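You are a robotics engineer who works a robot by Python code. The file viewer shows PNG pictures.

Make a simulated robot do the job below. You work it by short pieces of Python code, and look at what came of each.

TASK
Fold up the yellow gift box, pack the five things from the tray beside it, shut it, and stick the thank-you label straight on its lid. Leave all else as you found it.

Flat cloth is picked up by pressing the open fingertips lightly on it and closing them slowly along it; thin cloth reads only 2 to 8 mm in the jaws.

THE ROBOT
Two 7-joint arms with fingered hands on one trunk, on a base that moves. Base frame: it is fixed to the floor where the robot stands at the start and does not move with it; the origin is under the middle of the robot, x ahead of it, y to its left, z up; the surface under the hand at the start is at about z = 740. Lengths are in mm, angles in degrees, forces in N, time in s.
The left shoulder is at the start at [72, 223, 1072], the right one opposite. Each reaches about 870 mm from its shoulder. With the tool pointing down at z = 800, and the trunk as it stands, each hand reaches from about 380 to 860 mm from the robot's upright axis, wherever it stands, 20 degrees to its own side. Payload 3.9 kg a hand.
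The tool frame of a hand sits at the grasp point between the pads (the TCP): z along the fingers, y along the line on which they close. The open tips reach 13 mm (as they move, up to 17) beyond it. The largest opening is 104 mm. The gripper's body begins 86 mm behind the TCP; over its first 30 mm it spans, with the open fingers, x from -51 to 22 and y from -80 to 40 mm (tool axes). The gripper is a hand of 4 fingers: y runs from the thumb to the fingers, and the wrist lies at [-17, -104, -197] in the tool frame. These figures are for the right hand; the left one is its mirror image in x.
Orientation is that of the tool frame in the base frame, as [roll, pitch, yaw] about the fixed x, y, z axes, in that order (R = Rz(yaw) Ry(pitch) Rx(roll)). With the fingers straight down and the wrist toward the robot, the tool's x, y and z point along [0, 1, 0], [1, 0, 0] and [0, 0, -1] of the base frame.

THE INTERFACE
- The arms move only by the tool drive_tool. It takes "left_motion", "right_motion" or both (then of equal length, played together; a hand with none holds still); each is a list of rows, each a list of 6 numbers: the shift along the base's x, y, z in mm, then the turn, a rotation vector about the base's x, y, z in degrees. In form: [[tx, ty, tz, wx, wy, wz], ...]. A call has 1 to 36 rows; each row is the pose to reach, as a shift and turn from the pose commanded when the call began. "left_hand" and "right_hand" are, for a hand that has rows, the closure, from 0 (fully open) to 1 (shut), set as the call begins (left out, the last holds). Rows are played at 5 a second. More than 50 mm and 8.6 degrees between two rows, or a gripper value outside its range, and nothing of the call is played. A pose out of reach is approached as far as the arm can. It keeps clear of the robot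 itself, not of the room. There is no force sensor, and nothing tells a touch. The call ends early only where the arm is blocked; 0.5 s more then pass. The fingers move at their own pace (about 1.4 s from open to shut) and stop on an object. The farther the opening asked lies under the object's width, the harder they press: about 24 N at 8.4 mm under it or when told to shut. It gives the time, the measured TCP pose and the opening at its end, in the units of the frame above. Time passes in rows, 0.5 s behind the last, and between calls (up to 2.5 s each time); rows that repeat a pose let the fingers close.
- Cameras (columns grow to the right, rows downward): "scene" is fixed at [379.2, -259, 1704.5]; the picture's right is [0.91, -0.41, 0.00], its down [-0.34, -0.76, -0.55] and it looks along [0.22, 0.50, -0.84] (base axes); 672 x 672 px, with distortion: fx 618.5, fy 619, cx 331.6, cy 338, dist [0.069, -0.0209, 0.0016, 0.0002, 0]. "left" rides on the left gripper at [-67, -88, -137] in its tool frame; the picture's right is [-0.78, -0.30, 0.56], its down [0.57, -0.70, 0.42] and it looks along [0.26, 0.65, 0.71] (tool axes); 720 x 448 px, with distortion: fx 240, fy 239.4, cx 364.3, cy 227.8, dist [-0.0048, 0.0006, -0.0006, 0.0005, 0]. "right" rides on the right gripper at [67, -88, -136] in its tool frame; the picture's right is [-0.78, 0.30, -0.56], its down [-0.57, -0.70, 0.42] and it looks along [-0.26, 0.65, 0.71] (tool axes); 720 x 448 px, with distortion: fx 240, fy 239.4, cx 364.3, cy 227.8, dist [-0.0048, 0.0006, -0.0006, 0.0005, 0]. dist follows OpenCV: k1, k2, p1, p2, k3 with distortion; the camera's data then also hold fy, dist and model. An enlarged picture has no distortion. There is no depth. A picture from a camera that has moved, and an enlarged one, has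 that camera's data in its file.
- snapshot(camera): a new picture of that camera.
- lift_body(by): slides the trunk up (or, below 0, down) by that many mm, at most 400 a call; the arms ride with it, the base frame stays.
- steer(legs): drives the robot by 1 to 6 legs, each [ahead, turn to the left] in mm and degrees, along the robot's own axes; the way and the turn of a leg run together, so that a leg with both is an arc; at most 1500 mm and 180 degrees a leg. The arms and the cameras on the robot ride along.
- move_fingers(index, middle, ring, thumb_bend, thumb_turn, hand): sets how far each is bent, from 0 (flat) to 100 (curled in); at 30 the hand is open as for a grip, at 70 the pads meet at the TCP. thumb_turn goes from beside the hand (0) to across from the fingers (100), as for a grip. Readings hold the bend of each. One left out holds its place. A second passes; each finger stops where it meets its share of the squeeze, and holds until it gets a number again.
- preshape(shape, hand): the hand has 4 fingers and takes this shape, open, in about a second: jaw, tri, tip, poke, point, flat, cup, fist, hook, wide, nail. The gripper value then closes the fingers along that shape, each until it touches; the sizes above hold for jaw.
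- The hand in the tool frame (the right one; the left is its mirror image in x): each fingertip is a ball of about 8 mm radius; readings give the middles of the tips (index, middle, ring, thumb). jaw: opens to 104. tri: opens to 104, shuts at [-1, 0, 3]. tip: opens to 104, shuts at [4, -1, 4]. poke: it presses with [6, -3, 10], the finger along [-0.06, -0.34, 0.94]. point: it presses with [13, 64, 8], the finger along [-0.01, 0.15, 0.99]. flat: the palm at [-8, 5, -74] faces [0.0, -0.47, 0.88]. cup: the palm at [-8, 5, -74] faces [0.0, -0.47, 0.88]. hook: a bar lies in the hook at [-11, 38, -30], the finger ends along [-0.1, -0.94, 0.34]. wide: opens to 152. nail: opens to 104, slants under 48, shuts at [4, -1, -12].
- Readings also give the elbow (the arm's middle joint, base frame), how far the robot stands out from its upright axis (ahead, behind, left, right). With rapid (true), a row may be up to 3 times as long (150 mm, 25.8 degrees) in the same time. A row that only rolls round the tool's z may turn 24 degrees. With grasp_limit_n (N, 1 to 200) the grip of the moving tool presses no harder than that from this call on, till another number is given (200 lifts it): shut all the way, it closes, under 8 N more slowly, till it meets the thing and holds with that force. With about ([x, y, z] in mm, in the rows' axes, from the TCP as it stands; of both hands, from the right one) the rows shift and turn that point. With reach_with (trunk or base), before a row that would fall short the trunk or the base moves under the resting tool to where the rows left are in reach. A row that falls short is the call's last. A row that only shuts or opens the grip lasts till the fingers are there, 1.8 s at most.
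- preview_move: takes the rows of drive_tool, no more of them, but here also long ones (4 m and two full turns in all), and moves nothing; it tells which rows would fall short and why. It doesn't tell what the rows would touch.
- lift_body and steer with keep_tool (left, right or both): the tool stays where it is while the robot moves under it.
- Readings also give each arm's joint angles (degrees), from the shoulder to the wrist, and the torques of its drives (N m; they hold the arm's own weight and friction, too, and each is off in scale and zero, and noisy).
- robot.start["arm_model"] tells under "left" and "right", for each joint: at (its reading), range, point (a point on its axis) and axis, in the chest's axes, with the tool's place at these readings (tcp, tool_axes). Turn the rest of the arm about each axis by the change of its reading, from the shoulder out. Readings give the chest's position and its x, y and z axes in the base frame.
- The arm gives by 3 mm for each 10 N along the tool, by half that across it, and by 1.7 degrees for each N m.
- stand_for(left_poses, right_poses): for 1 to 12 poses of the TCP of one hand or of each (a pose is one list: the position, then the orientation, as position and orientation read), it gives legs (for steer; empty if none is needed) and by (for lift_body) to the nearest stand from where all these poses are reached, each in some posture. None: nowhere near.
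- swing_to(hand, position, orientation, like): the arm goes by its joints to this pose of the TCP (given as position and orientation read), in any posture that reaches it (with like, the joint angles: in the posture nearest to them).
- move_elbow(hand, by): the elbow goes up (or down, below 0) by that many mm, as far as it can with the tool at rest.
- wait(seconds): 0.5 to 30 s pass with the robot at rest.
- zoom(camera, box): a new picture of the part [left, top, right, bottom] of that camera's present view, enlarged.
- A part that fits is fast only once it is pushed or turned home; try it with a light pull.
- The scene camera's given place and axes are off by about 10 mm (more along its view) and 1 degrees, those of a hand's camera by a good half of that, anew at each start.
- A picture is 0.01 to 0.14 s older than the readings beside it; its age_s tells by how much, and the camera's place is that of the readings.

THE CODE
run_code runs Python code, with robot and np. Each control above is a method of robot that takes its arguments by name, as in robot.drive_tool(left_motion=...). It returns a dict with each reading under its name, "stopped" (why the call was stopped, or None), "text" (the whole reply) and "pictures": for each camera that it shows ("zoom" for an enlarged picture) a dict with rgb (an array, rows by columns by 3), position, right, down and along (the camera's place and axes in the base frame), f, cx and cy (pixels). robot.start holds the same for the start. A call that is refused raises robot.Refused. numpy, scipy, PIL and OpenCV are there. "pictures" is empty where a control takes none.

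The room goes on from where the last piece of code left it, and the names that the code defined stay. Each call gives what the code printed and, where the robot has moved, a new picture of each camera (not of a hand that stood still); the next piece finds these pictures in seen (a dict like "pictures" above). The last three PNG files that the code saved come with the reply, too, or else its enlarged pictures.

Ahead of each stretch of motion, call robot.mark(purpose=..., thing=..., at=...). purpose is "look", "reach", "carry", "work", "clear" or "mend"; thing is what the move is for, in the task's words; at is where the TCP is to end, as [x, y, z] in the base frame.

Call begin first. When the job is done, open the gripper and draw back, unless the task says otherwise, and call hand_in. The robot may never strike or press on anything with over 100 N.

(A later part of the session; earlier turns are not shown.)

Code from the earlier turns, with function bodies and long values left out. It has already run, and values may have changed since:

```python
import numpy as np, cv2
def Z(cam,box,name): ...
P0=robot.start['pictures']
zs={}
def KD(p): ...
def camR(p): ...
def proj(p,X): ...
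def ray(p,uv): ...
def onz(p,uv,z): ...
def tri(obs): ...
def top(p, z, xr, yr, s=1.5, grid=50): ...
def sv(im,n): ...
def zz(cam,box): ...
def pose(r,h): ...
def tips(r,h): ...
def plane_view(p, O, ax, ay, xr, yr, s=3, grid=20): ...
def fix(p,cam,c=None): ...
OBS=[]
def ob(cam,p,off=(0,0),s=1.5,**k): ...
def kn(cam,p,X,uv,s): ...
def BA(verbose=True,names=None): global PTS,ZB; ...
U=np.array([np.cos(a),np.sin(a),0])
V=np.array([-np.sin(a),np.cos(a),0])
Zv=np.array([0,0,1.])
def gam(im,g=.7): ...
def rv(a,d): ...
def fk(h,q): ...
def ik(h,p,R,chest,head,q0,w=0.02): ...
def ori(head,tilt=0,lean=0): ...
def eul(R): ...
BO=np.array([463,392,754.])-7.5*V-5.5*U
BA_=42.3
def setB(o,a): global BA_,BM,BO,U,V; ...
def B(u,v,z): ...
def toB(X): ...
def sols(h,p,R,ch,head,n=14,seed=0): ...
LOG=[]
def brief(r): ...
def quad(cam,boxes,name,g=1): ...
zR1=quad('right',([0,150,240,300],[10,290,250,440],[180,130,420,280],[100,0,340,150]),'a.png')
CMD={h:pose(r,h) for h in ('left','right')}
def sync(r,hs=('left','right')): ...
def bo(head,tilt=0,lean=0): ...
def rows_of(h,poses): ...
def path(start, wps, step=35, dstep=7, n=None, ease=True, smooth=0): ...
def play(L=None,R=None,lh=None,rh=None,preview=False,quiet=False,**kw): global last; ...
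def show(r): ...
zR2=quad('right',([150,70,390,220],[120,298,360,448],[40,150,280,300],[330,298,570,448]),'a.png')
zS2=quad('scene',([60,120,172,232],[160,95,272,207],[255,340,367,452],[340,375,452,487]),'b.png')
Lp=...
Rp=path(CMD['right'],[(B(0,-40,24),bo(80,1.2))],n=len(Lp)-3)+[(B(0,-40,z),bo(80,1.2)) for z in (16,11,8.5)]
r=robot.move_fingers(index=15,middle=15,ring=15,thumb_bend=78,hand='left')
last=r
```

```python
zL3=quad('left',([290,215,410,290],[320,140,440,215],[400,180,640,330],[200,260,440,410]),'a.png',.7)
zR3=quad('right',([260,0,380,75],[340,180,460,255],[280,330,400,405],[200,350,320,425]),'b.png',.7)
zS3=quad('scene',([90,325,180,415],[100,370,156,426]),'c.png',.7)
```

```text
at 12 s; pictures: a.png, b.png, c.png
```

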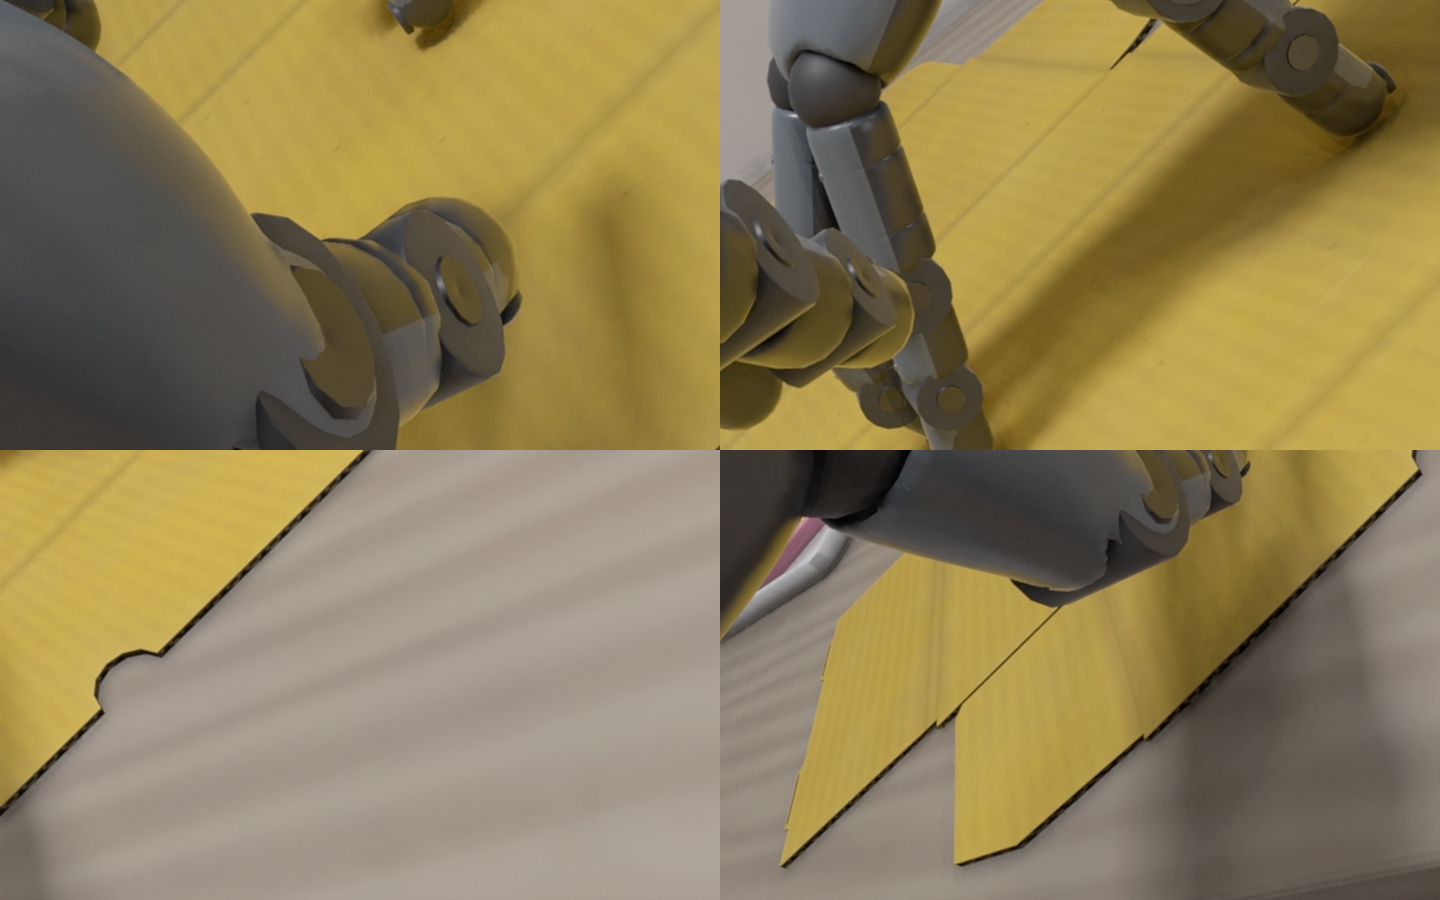

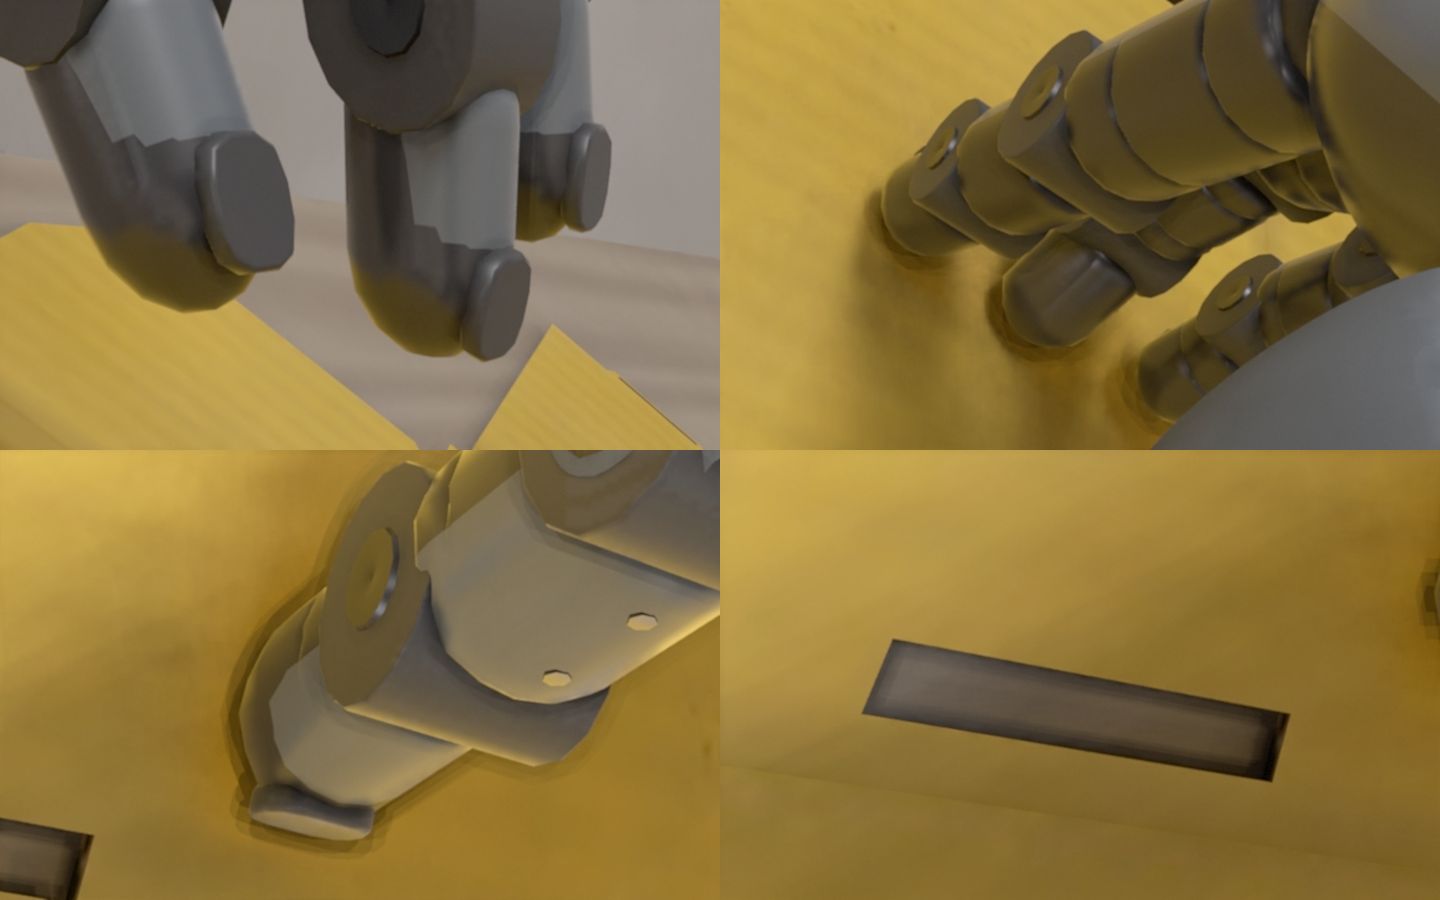

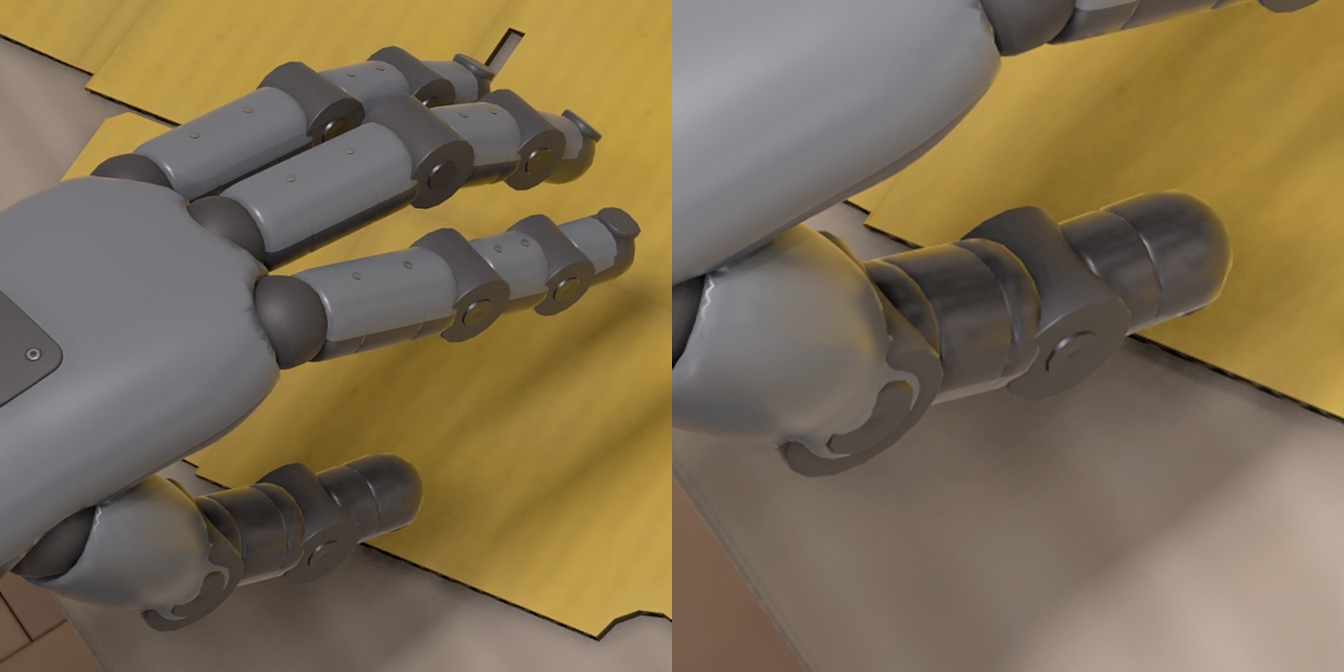

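```python
pl,Rl=pose(last,'left')
def toT(X,p=pl,R=Rl): return (np.array(X)-p)@R
for nm,a,b in [('IP',(455,290),(396,350)),('MCP',(335,335),(205,420))]:
    X,e=tri([(fix(zL3[0],'left'),a),(fix(zS3[1],'scene'),b)]);print(nm,toT(X),toB(X),e)
for nm,a,b in [('iDIP',(857-720,272),(567,291)),('iPIP',(775-720,240),(477,313))]:
    X,e=tri([(fix(zL3[1],'left'),a),(fix(zS3[0],'scene'),b)]);print(nm,toT(X),toB(X),e)
print(proj(fix(zS3[1],'scene'),tips(last,'left')),proj(fix(zS3[0],'scene'),tips(last,'left')),proj(fix(zR3[0],'right'),tips(last,'left')))
print(proj(fix(zL3[1],'left'),tips(last,'right')))
print(proj(fix(zL3[2],'left'),[PTS['nL'],PTS['nR']])+[0,450],proj(fix(zL3[3],'left'),[PTS['fwL'],PTS['eLF2'],PTS['LiF']])+[720,450])
```

```text
IP [-16.7  -9.5 -19. ] [-189.    44.3   67.4] [0.7498084805886182, 0.7498084805887135]
MCP [-19.  -26.8 -47.7] [-214.4   50.1   88.5] [0.8304663798403401, 0.830466379840208]
iDIP [-21.7  65.2 -18.7] [-123.5   18.1   92.5] [1.397535188051481, 1.3975351880517586]
iPIP [-21.6  51.9 -39.6] [-142.2   24.2  107.6] [0.8582008299743543, 0.858200829974521]
[[ 832.3 -133.4]
 [ 767.1 -289.2]
 [ 610.3 -385.7]
 [ 491.4  256.4]] [[593.5 251.7]
 [552.9 154.7]
 [455.2  94.5]
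 [381.2 494.4]] [[ 149.5  170.2]
 [ 413.3  249.7]
 [ 518.6  151.1]
 [-506.8 -107.2]]
[[255.7 449.3]
 [237.2 420.4]
 [213.9 375.4]
 [638.5 100.6]]
[[106.6 704.9]
 [164.3 651.4]] [[1150.   735.6]
 [ 959.8  861.5]
 [ 784.   863.9]]
at 12 s; pictures: none, as the robot has not moved
```

```python
def at_tip(X,R,t): return (np.array(X,float)-R@np.array(t,float),R)
TH=np.array(last['left_fingertips'][3])
Rs=bo(-15,20)
Lp=path(CMD['left'],[at_tip(B(-172,47,16),Rs,TH)],n=4,ease=False)+[at_tip(B(-172,47,z),Rs,TH) for z in (11,8,6,6)]
Rp=[(B(0,-40,z),bo(80,1.2)) for z in (7,5.5)]
robot.mark(purpose='reach',thing='front wall of the yellow gift box',at=Lp[-1][0].tolist())
r=play(Lp,Rp)
print(r['left_fingertips'],r['right_fingertips'],r['left_joint torques'],r['right_joint torques'])
z=quad('left',([300,215,420,290],),'a.png',.7)
z=quad('scene',([115,375,171,431],),'b.png',.7)
z=quad('right',([130,10,250,85],),'c.png',.7)
```

```text
t=14.4 stopped=None base=[0.7, 6.5, 41.8] chest=[-1.3, -1.3, 1072.1]
 left B[-172.8   56.1    2.8] w=57.1 bend=[16.0, 15.0, 15.0, 79.0, 98.0] q=[0, 35, -56, 130, -27, -64, 58] elbow=[-182.7, 331.5, 820.1]
 right B[  1.  -40.7   9.3] w=103.7 bend=[30.0, 30.0, 30.0, 29.0, 98.0] q=[39, 27, -28, 87, 69, -79, -42] elbow=[424.4, -44.3, 888.8]
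   left err [ 0.6 -0.6  0. ] [-0.2 -0.4 -0.2] tips [[-108.7, 24.6, 37.5], [-94.8, 46.6, 34.4], [-92.9, 72.4, 38.7], [-170.4, 45.8, 8.8]]
   right err [ 1.  -0.7  3.8] [ 0.4 -0.5 -0.2] tips [[-0.4, 19.5, 8.1], [23.3, 17.0, 6.8], [45.6, 12.4, 11.3], [-9.6, -99.3, 6.7]]
[[-13.7, 77.8, -8.1], [11.2, 83.9, -2.5], [36.6, 80.8, -8.3], [-9.4, 6.8, -3.9]] [[12.1, 58.9, 2.9], [-11.7, 60.6, 4.4], [-34.5, 60.1, 0.0], [0.1, -59.7, 0.8]] [4.99, -0.4, 4.12, 7.59, -1.27, 0.42, 0.05] [14.52, 3.93, 3.97, 4.53, -0.49, 0.01, 0.1]
at 14 s; pictures: scene, left, a.png, b.png, c.png
```

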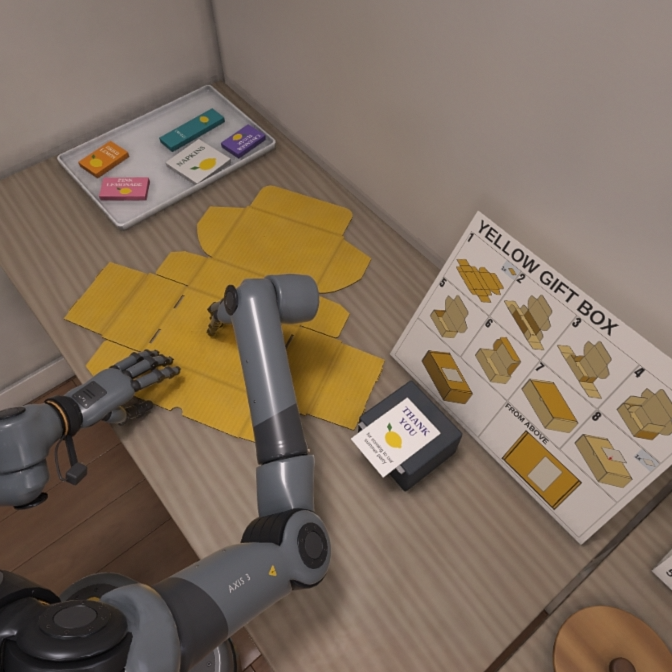

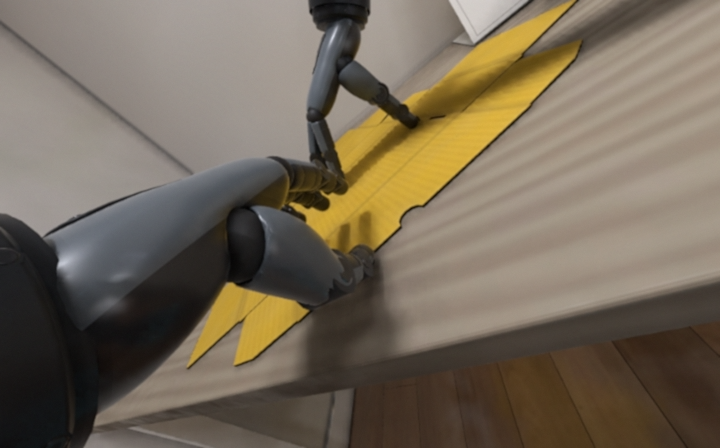

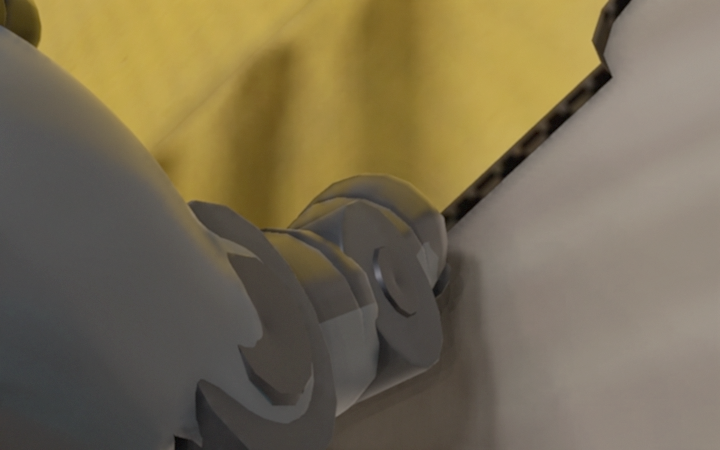

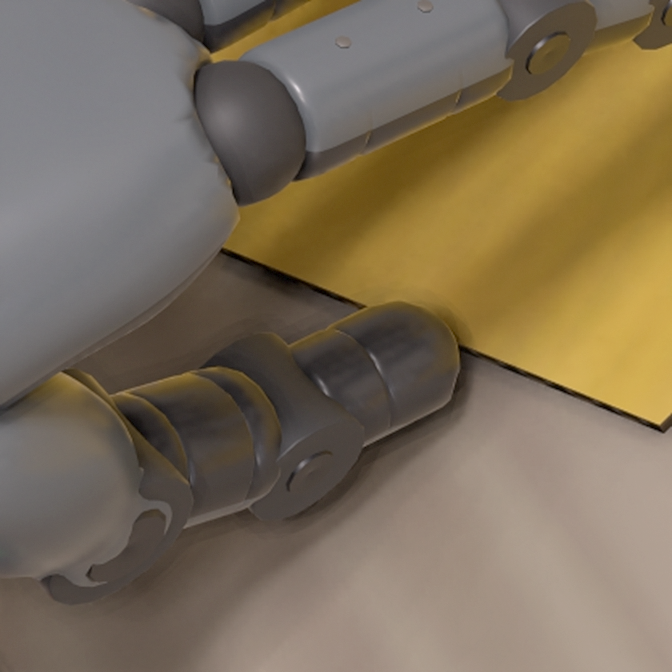

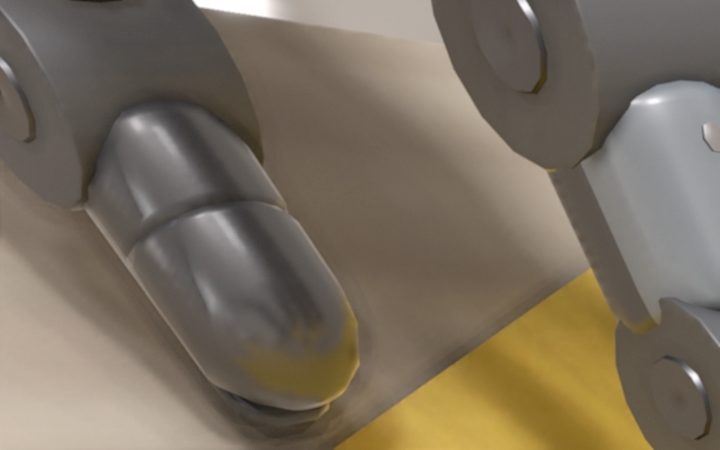

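```python
Lp=[at_tip(B(u,47,6),Rs,TH) for u in np.arange(-169.5,-153,2.5)]
robot.mark(purpose='work',thing='front wall of the yellow gift box',at=Lp[-1][0].tolist())
r=play(Lp)
print(r['left_fingertips'],r['left_joint torques'])
z=quad('left',([280,215,440,315],),'a.png',.7)
z=quad('scene',([115,365,185,435],),'b.png',.7)
z=quad('right',([130,10,290,110],),'c.png',.7)
```

```text
t=16.3 stopped=None base=[0.8, 6.5, 41.8] chest=[-1.1, -0.9, 1072.1]
 left B[-154.8   56.5    2.1] w=55.2 bend=[15.0, 15.0, 15.0, 82.0, 98.0] q=[2, 34, -55, 128, -24, -63, 57] elbow=[-170.3, 338.1, 821.2]
 right B[  0.1 -39.7  10.1] w=94.3 bend=[30.0, 29.0, 30.0, 38.0, 97.0] q=[39, 27, -28, 87, 69, -79, -42] elbow=[421.9, -44.5, 890.2]
   left err [ 1.  -0.2 -0.7] [-0.  -0.1 -0.2] tips [[-89.1, 24.4, 37.4], [-76.7, 46.9, 33.3], [-74.7, 72.7, 37.7], [-150.5, 45.5, 8.8]]
   right err [0.1 0.3 4.6] [ 0.1 -0.3 -0.1] tips [[-1.4, 20.5, 8.6], [21.0, 19.8, 7.6], [44.6, 13.4, 11.7], [-10.5, -96.8, 7.4]]
[[-13.8, 79.6, -8.5], [11.2, 83.9, -2.5], [36.6, 80.8, -8.3], [-9.5, 8.9, -3.9]] [4.98, 0.7, 4.42, 7.67, -1.3, 0.42, 0.09]
at 17 s; pictures: scene, right, left, a.png, b.png, c.png
```

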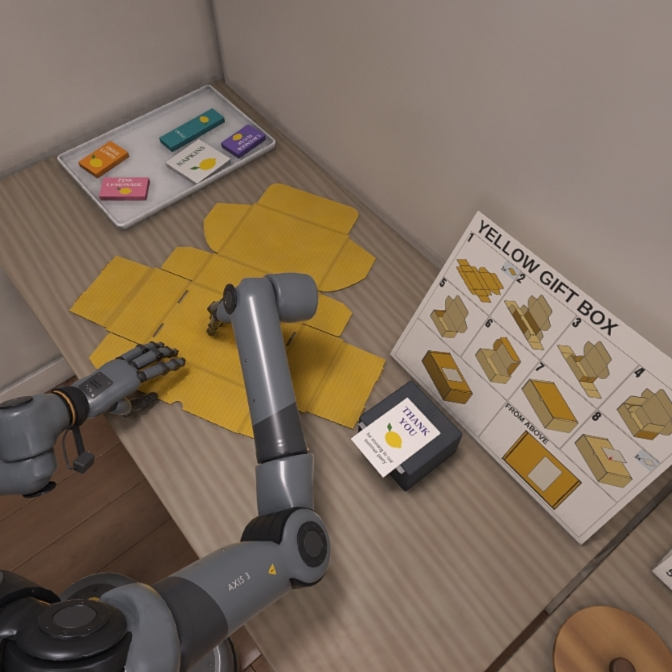

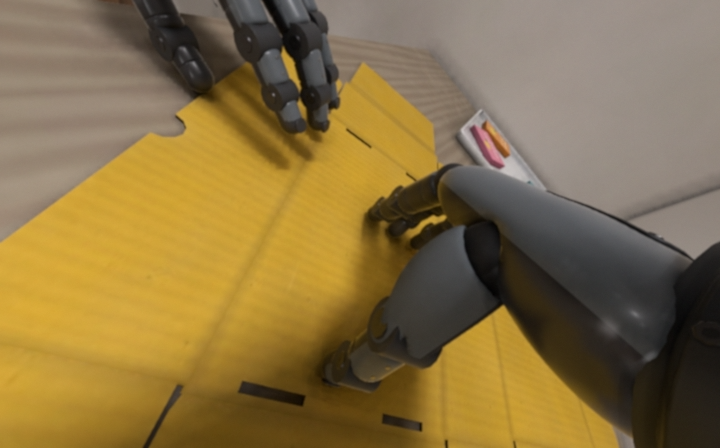

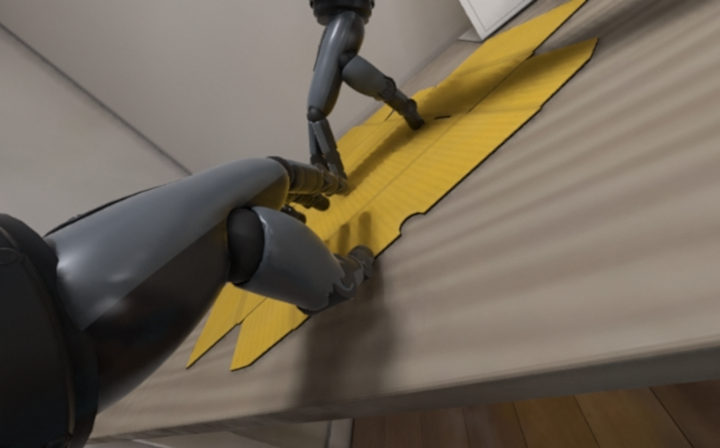

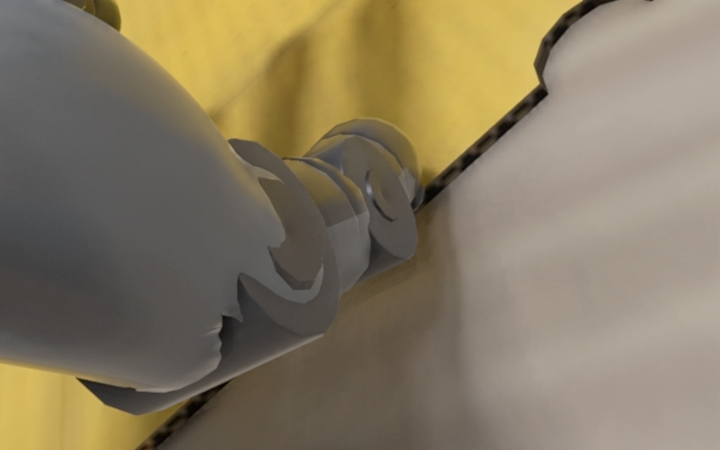

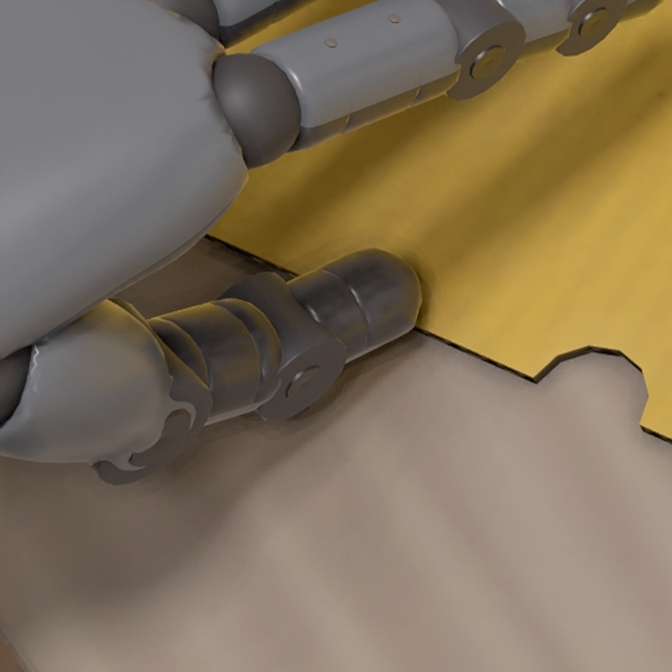

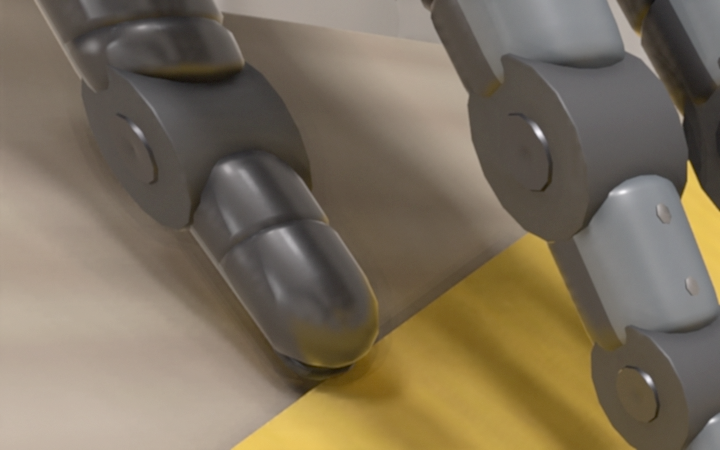

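```python
Lp=[at_tip(B(u,47,z),Rs,TH) for u,z in [(-153.5,8),(-152.5,10.5),(-151.5,13.5),(-150,17),(-148.5,21),(-146.5,25),(-144,29)]]
robot.mark(purpose='work',thing='front wall of the yellow gift box',at=Lp[-1][0].tolist())
r=play(Lp)
print(r['left_fingertips'],r['left_joint torques'])
z=quad('left',([280,215,440,315],),'a.png',.7)
z=quad('right',([130,10,290,110],),'c.png',.7)
```

```text
t=19.1 stopped=None base=[0.7, 6.5, 41.8] chest=[-1.3, -1.1, 1072.1]
 left B[-144.7   56.4   24.8] w=58.2 bend=[15.0, 15.0, 15.0, 81.0, 98.0] q=[5, 34, -53, 130, -20, -66, 54] elbow=[-158.6, 345.6, 821.7]
 right B[ -0.4 -39.5  10.5] w=90.9 bend=[30.0, 31.0, 30.0, 40.0, 98.0] q=[40, 27, -28, 87, 69, -79, -42] elbow=[421.9, -44.5, 890.2]
   left err [ 0.7 -0.4 -1. ] [-0.1 -0.1 -0.3] tips [[-79.0, 24.2, 60.2], [-66.5, 46.7, 56.0], [-64.6, 72.5, 60.3], [-142.7, 46.3, 29.7]]
   right err [-0.4  0.5  5. ] [ 0.2 -0.3 -0.1] tips [[-2.0, 20.7, 9.1], [21.4, 17.3, 9.0], [44.1, 13.6, 12.3], [-10.6, -95.4, 7.5]]
[[-13.8, 79.6, -8.5], [11.2, 83.9, -2.5], [36.6, 80.8, -8.3], [-9.2, 6.0, -3.0]] [6.83, -0.28, 4.5, 7.55, -1.3, 0.42, -0.03]
at 20 s; pictures: scene, left, a.png, c.png
```

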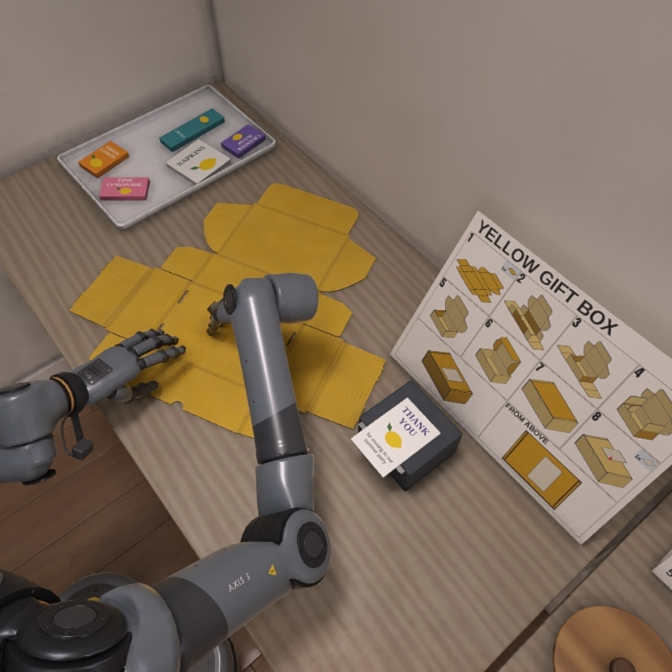

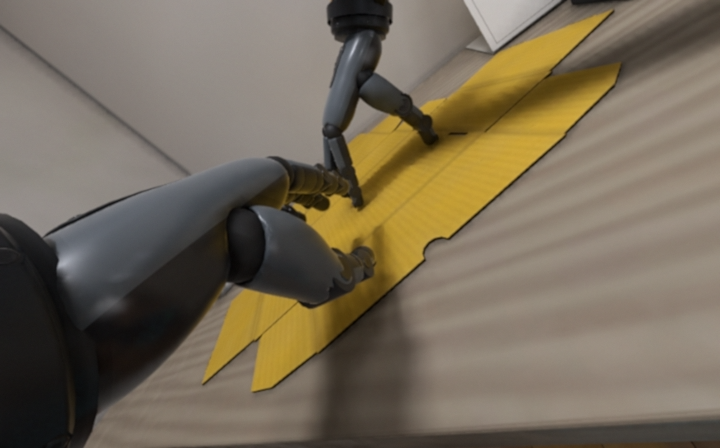

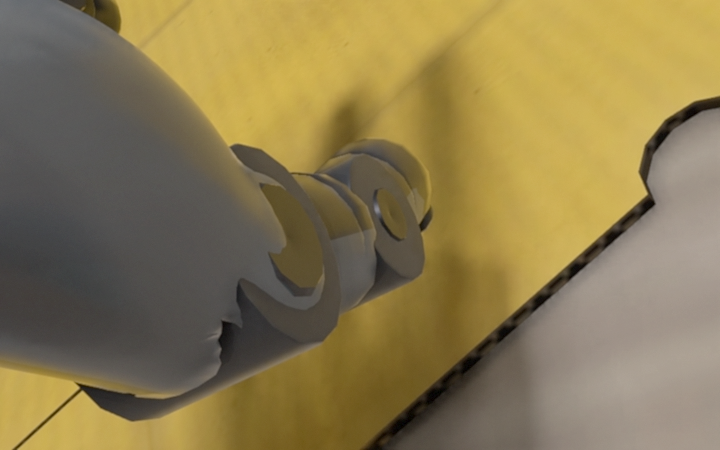

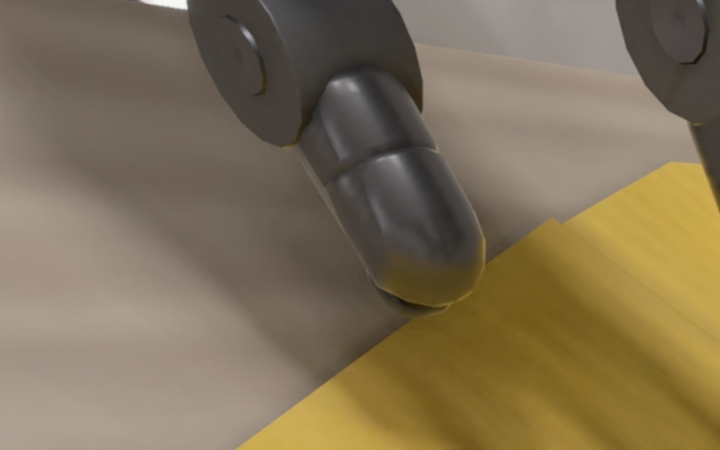

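```python
def shot(cam): return fix(robot.snapshot(camera=cam)['pictures'][cam],cam)
ZT=BO[2]-2
im=plane_view(fix(zs['z1'],'scene'),B(0,0,-2),-V,U,(-420,320),(-330,-60),s=1.8,grid=20)
im2=plane_view(fix(P0['scene'],'scene'),B(0,0,-2),-V,U,(-420,320),(-430,-60),s=1.8,grid=20)
im3=plane_view(shot('left'),B(0,0,-2),-V,U,(-420,320),(-430,-60),s=1.8,grid=20)
sv(np.vstack([im2,im3]),'a.png')
zc=zz('scene',[55,170,395,510])
sv(plane_view(fix(zc,'scene'),B(0,0,0),-V,U,(-320,320),(-220,440),s=1.6,grid=20),'b.png')
```

```text
at 24 s; pictures: a.png, b.png
```

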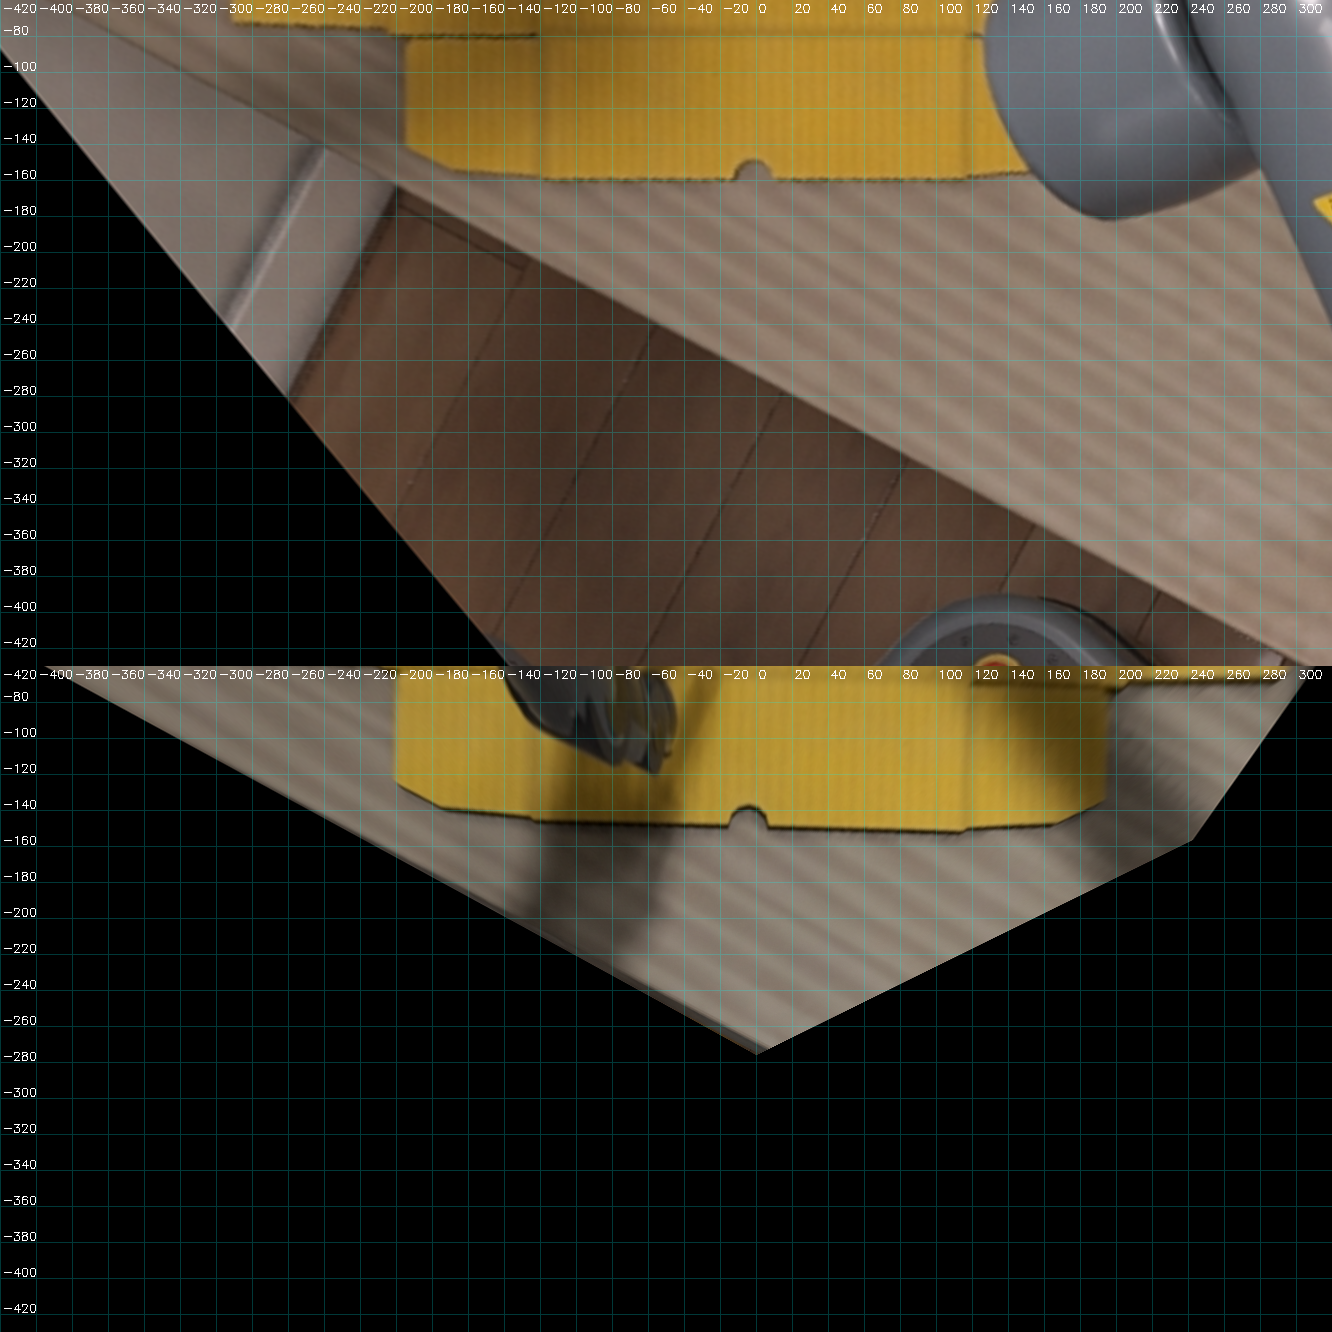

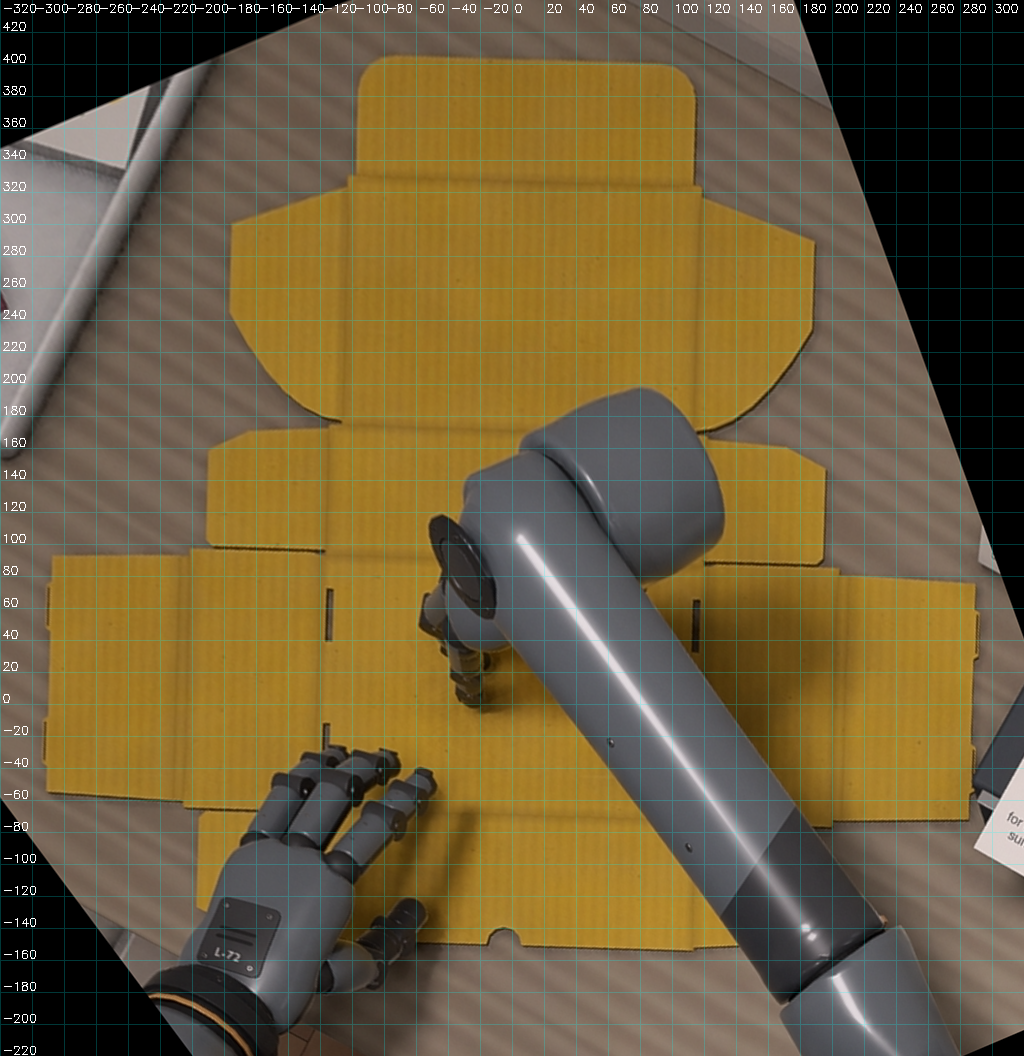

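```python
TN=np.array([np.cos(np.radians(14.3)),np.sin(np.radians(14.3)),0]);TT=np.array([-TN[1],TN[0],0])
EDGE=BO@TN-237.5; print('edge n',EDGE)
setB(B(10.5,1,0),BA_-1.7)
def mir(P): return [(a,-b) for a,b in P]
earF=[(-81.5,117),(-156.5,117),(-152.7,167.6),(-140.5,192.2),(-86.5,192.2),(-82.5,188)]
earB=[(-a,b) for a,b in earF]
dust=[(163,107),(166,125),(180,147),(203,167),(228.3,181.2),(283.3,181.2),(308,107)]
side=[(-80.4,120),(80.4,120),(80.4,203),(-80.4,203)];spine=[(-77,203),(77,203),(77,210),(-77,210)]
inner=[(-77,210),(77,210),(73.2,287.5),(57,287.5),(55,290.5),(29,290.5),(27,287.5),(-27,287.5),(-29,290.5),(-55,290.5),(-57,287.5),(-73.2,287.5)]
# name:(parent,hinge point,outward dir,polygon)
PAN={'base':(None,None,None,[(-79,-120),(79,-120),(79,120),(-79,120)]),
 'F':('base',(-79,0),(-1,0),[(-79,-117.7),(-160,-117.7),(-160,-11),(-149,0),(-160,11),(-160,117.7),(-79,117.7)]),
 'K':('base',(79,0),(1,0),[(79,-117.7),(160,-117.7),(160,117.7),(79,117.7)]),
 'lid':('K',(160,0),(1,0),[(160,-108),(314,-110),(314,110),(160,108)]),
 'tuck':('lid',(314,0),(1,0),[(314,-105),(368,-105),(383,-99),(389,-84),(389,84),(383,99),(368,105),(314,105)]),
 'eLF':('F',(0,117),(0,1),earF),'eRF':('F',(0,-117),(0,-1),mir(earF)),'eLB':('K',(0,117),(0,1),earB),'eRB':('K',(0,-117),(0,-1),mir(earB)),
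 'dL':('lid',(0,107),(0,1),dust),'dR':('lid',(0,-107),(0,-1),mir(dust)),
 'sL':('base',(0,120),(0,1),side),'pL':('sL',(0,203),(0,1),spine),'iL':('pL',(0,210),(0,1),inner),
 'sR':('base',(0,-120),(0,-1),mir(side)),'pR':('sR',(0,-203),(0,-1),mir(spine)),'iR':('pR',(0,-210),(0,-1),mir(inner))}
ANG={k:0. for k in PAN}
def frames(ang,T0=None):
    F={'base':(BM,BO) if T0 is None else T0}
    for k,(par,hp,d,poly) in PAN.items():
        if par is None: continue
        Rp,tp=F[par];ax=np.cross([d[0],d[1],0],[0,0,1]);Rh=rv(ax,ang.get(k,0));h=np.array([hp[0],hp[1],0.])
        F[k]=(Rp@Rh,Rp@(h-Rh@h)+tp)
    return F
def ppt(F,k,u,v,w=0): return F[k][0]@np.array([u,v,w],float)+F[k][1]
def polys(F): return {k:np.array([ppt(F,k,a,b) for a,b in PAN[k][3]]) for k in PAN}
def overlay(p,ang=None,T0=None,col=(255,0,0),g=1):
    im=gam(p['rgb'],g).copy()
    for k,P in polys(frames(ANG if ang is None else ang,T0)).items():
        Q=np.vstack([np.linspace(a,b,6) for a,b in zip(P,np.roll(P,-1,0))]);uv=proj(p,Q)
        for a,b in zip(uv,uv[1:]):
            if np.isfinite(a).all() and np.isfinite(b).all() and np.abs(np.r_[a,b]).max()<4000: cv2.line(im,tuple(np.round(a*8).astype(int).tolist()),tuple(np.round(b*8).astype(int).tolist()),col,1,cv2.LINE_AA,3)
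    return im
def chain(a,tip,L,bulge):
    # three links from a to tip, bowed toward bulge
    a=np.array(a,float);tip=np.array(tip,float);d=tip-a;D=np.linalg.norm(d);e=d/D
    n=np.array(bulge,float);n-=e*(n@e);n/=np.linalg.norm(n)
    best=None
    for b in np.linspace(0,1.6,81):
        an=np.array([0,-b,-1.7*b]);P=np.cumsum(np.c_[np.cos(an),np.sin(an)]*np.array(L)[:,None],0)
        if best is None or abs(np.linalg.norm(P[-1])-D)<best[0]: best=(abs(np.linalg.norm(P[-1])-D),P)
    P=best[1];t=-np.arctan2(P[-1,1],P[-1,0]);P=P@np.array([[np.cos(t),np.sin(t)],[-np.sin(t),np.cos(t)]])
    return [a,a+e*P[0,0]+n*P[0,1],a+e*P[1,0]+n*P[1,1],tip]
def hand_spheres(h,tp):
    s=1 if h=='right' else -1;M=np.array([s,1,1]);S=[]
    def cap(a,b,r,nm,r2=None):
        n=max(2,int(np.linalg.norm(np.array(a,float)-b)/5)+1)
        for t in np.linspace(0,1,n): S.append((np.array(a,float)*(1-t)+np.array(b,float)*t,r+(0 if r2 is None else (r2-r)*t),nm))
    for nm,m,L,t in zip(('idx','mid','ring'),([13,27,-79],[-11,29,-81],[-36,25,-82]),([47,25,16],[50,28,18],[48,27,17]),tp):
        c=chain(np.array(m)*M,t,L,[0,.9,-.4]);cap(c[0],c[1],9,nm+'P');cap(c[1],c[2],9,nm+'M');cap(c[2],c[3],9,nm+'T',7.7)
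    c=chain(np.array([-2,-30,-90])*M,tp[3],[44,32,21],[0,-.9,.4]);cap(c[0],c[1],15,'thB',12);cap(c[1],c[2],11,'thM');cap(c[2],c[3],10,'thT',7.8)
    for x in (8,-14,-36): cap(np.array([x,14,-88])*M,np.array([(x+14)*.7-16,-42,-120])*M,15,'palm',19)
    cap(np.array([-17,-62,-141])*M,np.array([-17,-128,-229])*M,37,'wrist')
    cap(np.array([70,-92,-146])*M,np.array([70,-95,-152])*M,19,'cam');cap(np.array([15,-70,-150])*M,np.array([60,-92,-150])*M,7,'cam')
    return np.array([a for a,_,_ in S]),np.array([a for _,a,_ in S]),[a for _,_,a in S]
def arm_spheres(h,q,ch,head):
    _,_,P,A=fk(h,q);C=rv([0,0,1],head);S=[]
    w=P[5];f=P[4]+A[4]*((w-P[4])@A[4]);o=(f-w)/np.linalg.norm(f-w)
    e2=P[4]+A[4]*((P[3]-P[4])@A[4])
    for a,b,r,nm in ((w,f+o*8,37,'j6'),(f,P[4],38,'fore'),(P[4],P[3],48,'elbow'),(P[3],P[2],48,'upper')):
        for t in np.linspace(0,1,10): S.append((ch+C@(a*(1-t)+b*t),r,nm))
    return np.array([a for a,_,_ in S]),np.array([a for _,a,_ in S]),[a for _,_,a in S]
def pdist(F,k,X):
    R,t=F[k];Y=(X-t)@R;poly=np.array(PAN[k][3],np.float32)
    d2=np.array([max(0,-cv2.pointPolygonTest(poly,(float(a),float(b)),True)) for a,b in Y[:,:2]])
    return np.hypot(d2,Y[:,2]+1)-1,Y
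def world(h,P,tp,q=None):
    X,r,N=hand_spheres(h,tp);X=P[0]+X@P[1].T
    if q is not None:
        X2,r2,N2=arm_spheres(h,q,CH(),HD());X=np.vstack([X,X2]);r=np.r_[r,r2];N=N+N2
    return X,r,N
def CH(): return np.array(last['chest position'],float)
def HD(): a=last['chest axes'][0];return np.degrees(np.arctan2(a[1],a[0]))
def near(W,F,thr=6):
    X,r,N=W;out={}
    for k in PAN:
        d=pdist(F,k,X)[0]-r
        for i in np.where(d<thr)[0]: out[(k,N[i])]=min(out.get((k,N[i]),99),round(float(d[i]),1))
    d=np.hypot(np.maximum(0,EDGE-X@TN),np.maximum(0,X[:,2]-ZT))-r
    for i in np.where(d<thr)[0]: out[('table',N[i])]=min(out.get(('table',N[i]),99),round(float(d[i]),1))
    return {a+'/'+b:c for (a,b),c in out.items()}
def gap(W1,W2):
    D=np.linalg.norm(W1[0][:,None]-W2[0][None],axis=2)-W1[1][:,None]-W2[1][None];i,j=np.unravel_index(D.argmin(),D.shape);return round(float(D[i,j]),1),W1[2][i],W2[2][j]
def draw(Ws,F,name,c=(0,0,60),s=1.1,size=600):
    out=[]
    for ax,ay in ((-V,U),(-V,Zv),(U,Zv)):
        im=np.full((size,size,3),255,np.uint8);O=B(*c)
        f=lambda X:(int(size/2+s*((X-O)@ax)),int(size/2-s*((X-O)@ay)))
        e=TN*EDGE+Zv*ZT;cv2.line(im,f(e-TT*900),f(e+TT*1500),(140,100,60),1)
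        for W,col in zip(Ws,((40,40,220),(30,150,30))):
            for X,r in zip(W[0],W[1]): cv2.circle(im,f(X),int(r*s),col,1)
        for k,P in polys(F).items(): cv2.polylines(im,[np.array([f(x) for x in P])],True,(230,120,0),2)
        out.append(im)
    sv(np.hstack(out),name)
def hover(p,Ws,im):
    for W in Ws:
        for X,r,uv in zip(W[0],W[1],proj(p,W[0])):
            if np.isfinite(uv).all() and np.abs(uv).max()<3000: cv2.circle(im,(int(uv[0]),int(uv[1])),int(r*p['f']/max(10,(X-p['position'])@p['along'])),(0,255,0),1)
    return im
def cur(h): return world(h,pose(last,h),last[h+'_fingertips'],last[h+'_joint angles'])
pz=fix(zz('scene',[0,170,400,570]),'scene')
sv(hover(pz,[cur('left'),cur('right')],overlay(pz)),'a.png')
sv(overlay(shot('right')),'b.png')
```

```text
edge n 309.6012434505151
at 26 s; pictures: a.png, b.png
```

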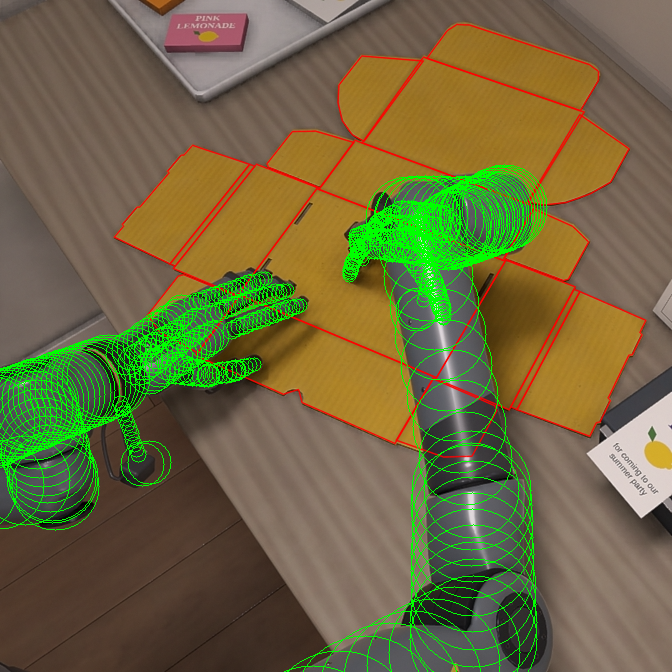

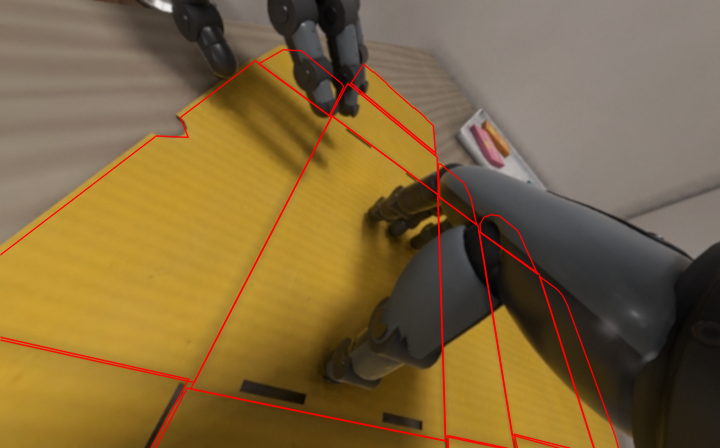

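```python
def sim(Lp=None,Rp=None,F=None,tl=None,tr=None,thr=4,every=1,Fs=None):
    n=max(len(Lp or []),len(Rp or []));q={h:np.array(last[h+'_joint angles']) for h in ('left','right')}
    for i in range(n):
        W={};s=''
        for h,P,t in (('left',Lp,tl),('right',Rp,tr)):
            Pi=CMD[h] if not P else P[min(i,len(P)-1)]
            q[h],e=ik(h,Pi[0],Pi[1],CH(),HD(),q[h])
            if e>2: s+=' %s IKerr %.0f'%(h,e)
            if i%every and i<n-1: continue
            W[h]=world(h,Pi,t if t is not None else last[h+'_fingertips'],q[h])
            if P: s+=' %s %s'%(h[0].upper(),near(W[h],Fs[i] if Fs else (F or frames(ANG)),thr))
        if W: print(i,'gap',gap(W['left'],W['right']),s)
    print('q',q)
    return W
RI=np.array([12.1,58.9,2.9]);Rd=bo(78,-8,-27)
X0=B(-68,105,7.5)
Lp=path(CMD['left'],[(B(-150,150,60),bo(-30,15)),(B(-120,290,80),bo(-55,10)),(B(-85,385,80),bo(-65,8))],step=40,smooth=1)
Rp=[CMD['right']]*0+path(CMD['right'],[(B(0,-40,22),bo(80,0)),at_tip(X0+[0,0,18],Rd,RI),at_tip(X0+[0,0,-2],Rd,RI)],step=22,dstep=4,n=len(Lp)+3,smooth=.5)
W=sim(Lp,Rp,every=2)
play(Lp,Rp,preview=True)
draw([W['left'],W['right']],frames(ANG),'a.png',c=(0,80,60),s=.8)
```

```text
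0 gap (66.6, 'midT', 'idxP')  L {} R {'base/idxT': 1.2, 'base/midT': 1.0, 'base/thT': 0.9, 'table/idxT': 3.2, 'table/midT': 3.0, 'table/thT': 2.9}
2 gap (88.2, 'idxT', 'idxP')  L {} R {}
4 gap (108.7, 'idxT', 'idxP')  L {} R {}
6 gap (138.2, 'idxT', 'midP')  L {} R {}
8 gap (172.8, 'idxT', 'midP')  L {} R {}
10 gap (190.2, 'idxT', 'midP')  L {} R {}
12 gap (183.4, 'idxT', 'midP')  L {} R {}
13 gap (184.7, 'idxT', 'midP')  L {} R {'base/idxT': -2.2, 'table/idxT': -0.2}
q {'left': array([ 17.1,  74.2, -10.9,  95.7, 112.8, -70.4, -57. ]), 'right': array([ 32.6,  23.7, -49.9, 110.8,  23.2, -74. , -16.4])}
every row is in reach
left fingertips at the last pose, as now bent (base frame): [[223.0, 587.0, 842.0], [239.0, 608.0, 837.0], [245.0, 634.0, 842.0], [160.0, 621.0, 827.0]]
right fingertips at the last pose, as now bent (base frame): [[353.0, 430.0, 749.0], [371.0, 441.0, 758.0], [388.0, 451.0, 773.0], [409.0, 331.0, 770.0]]
at 28 s; pictures: scene, a.png
```

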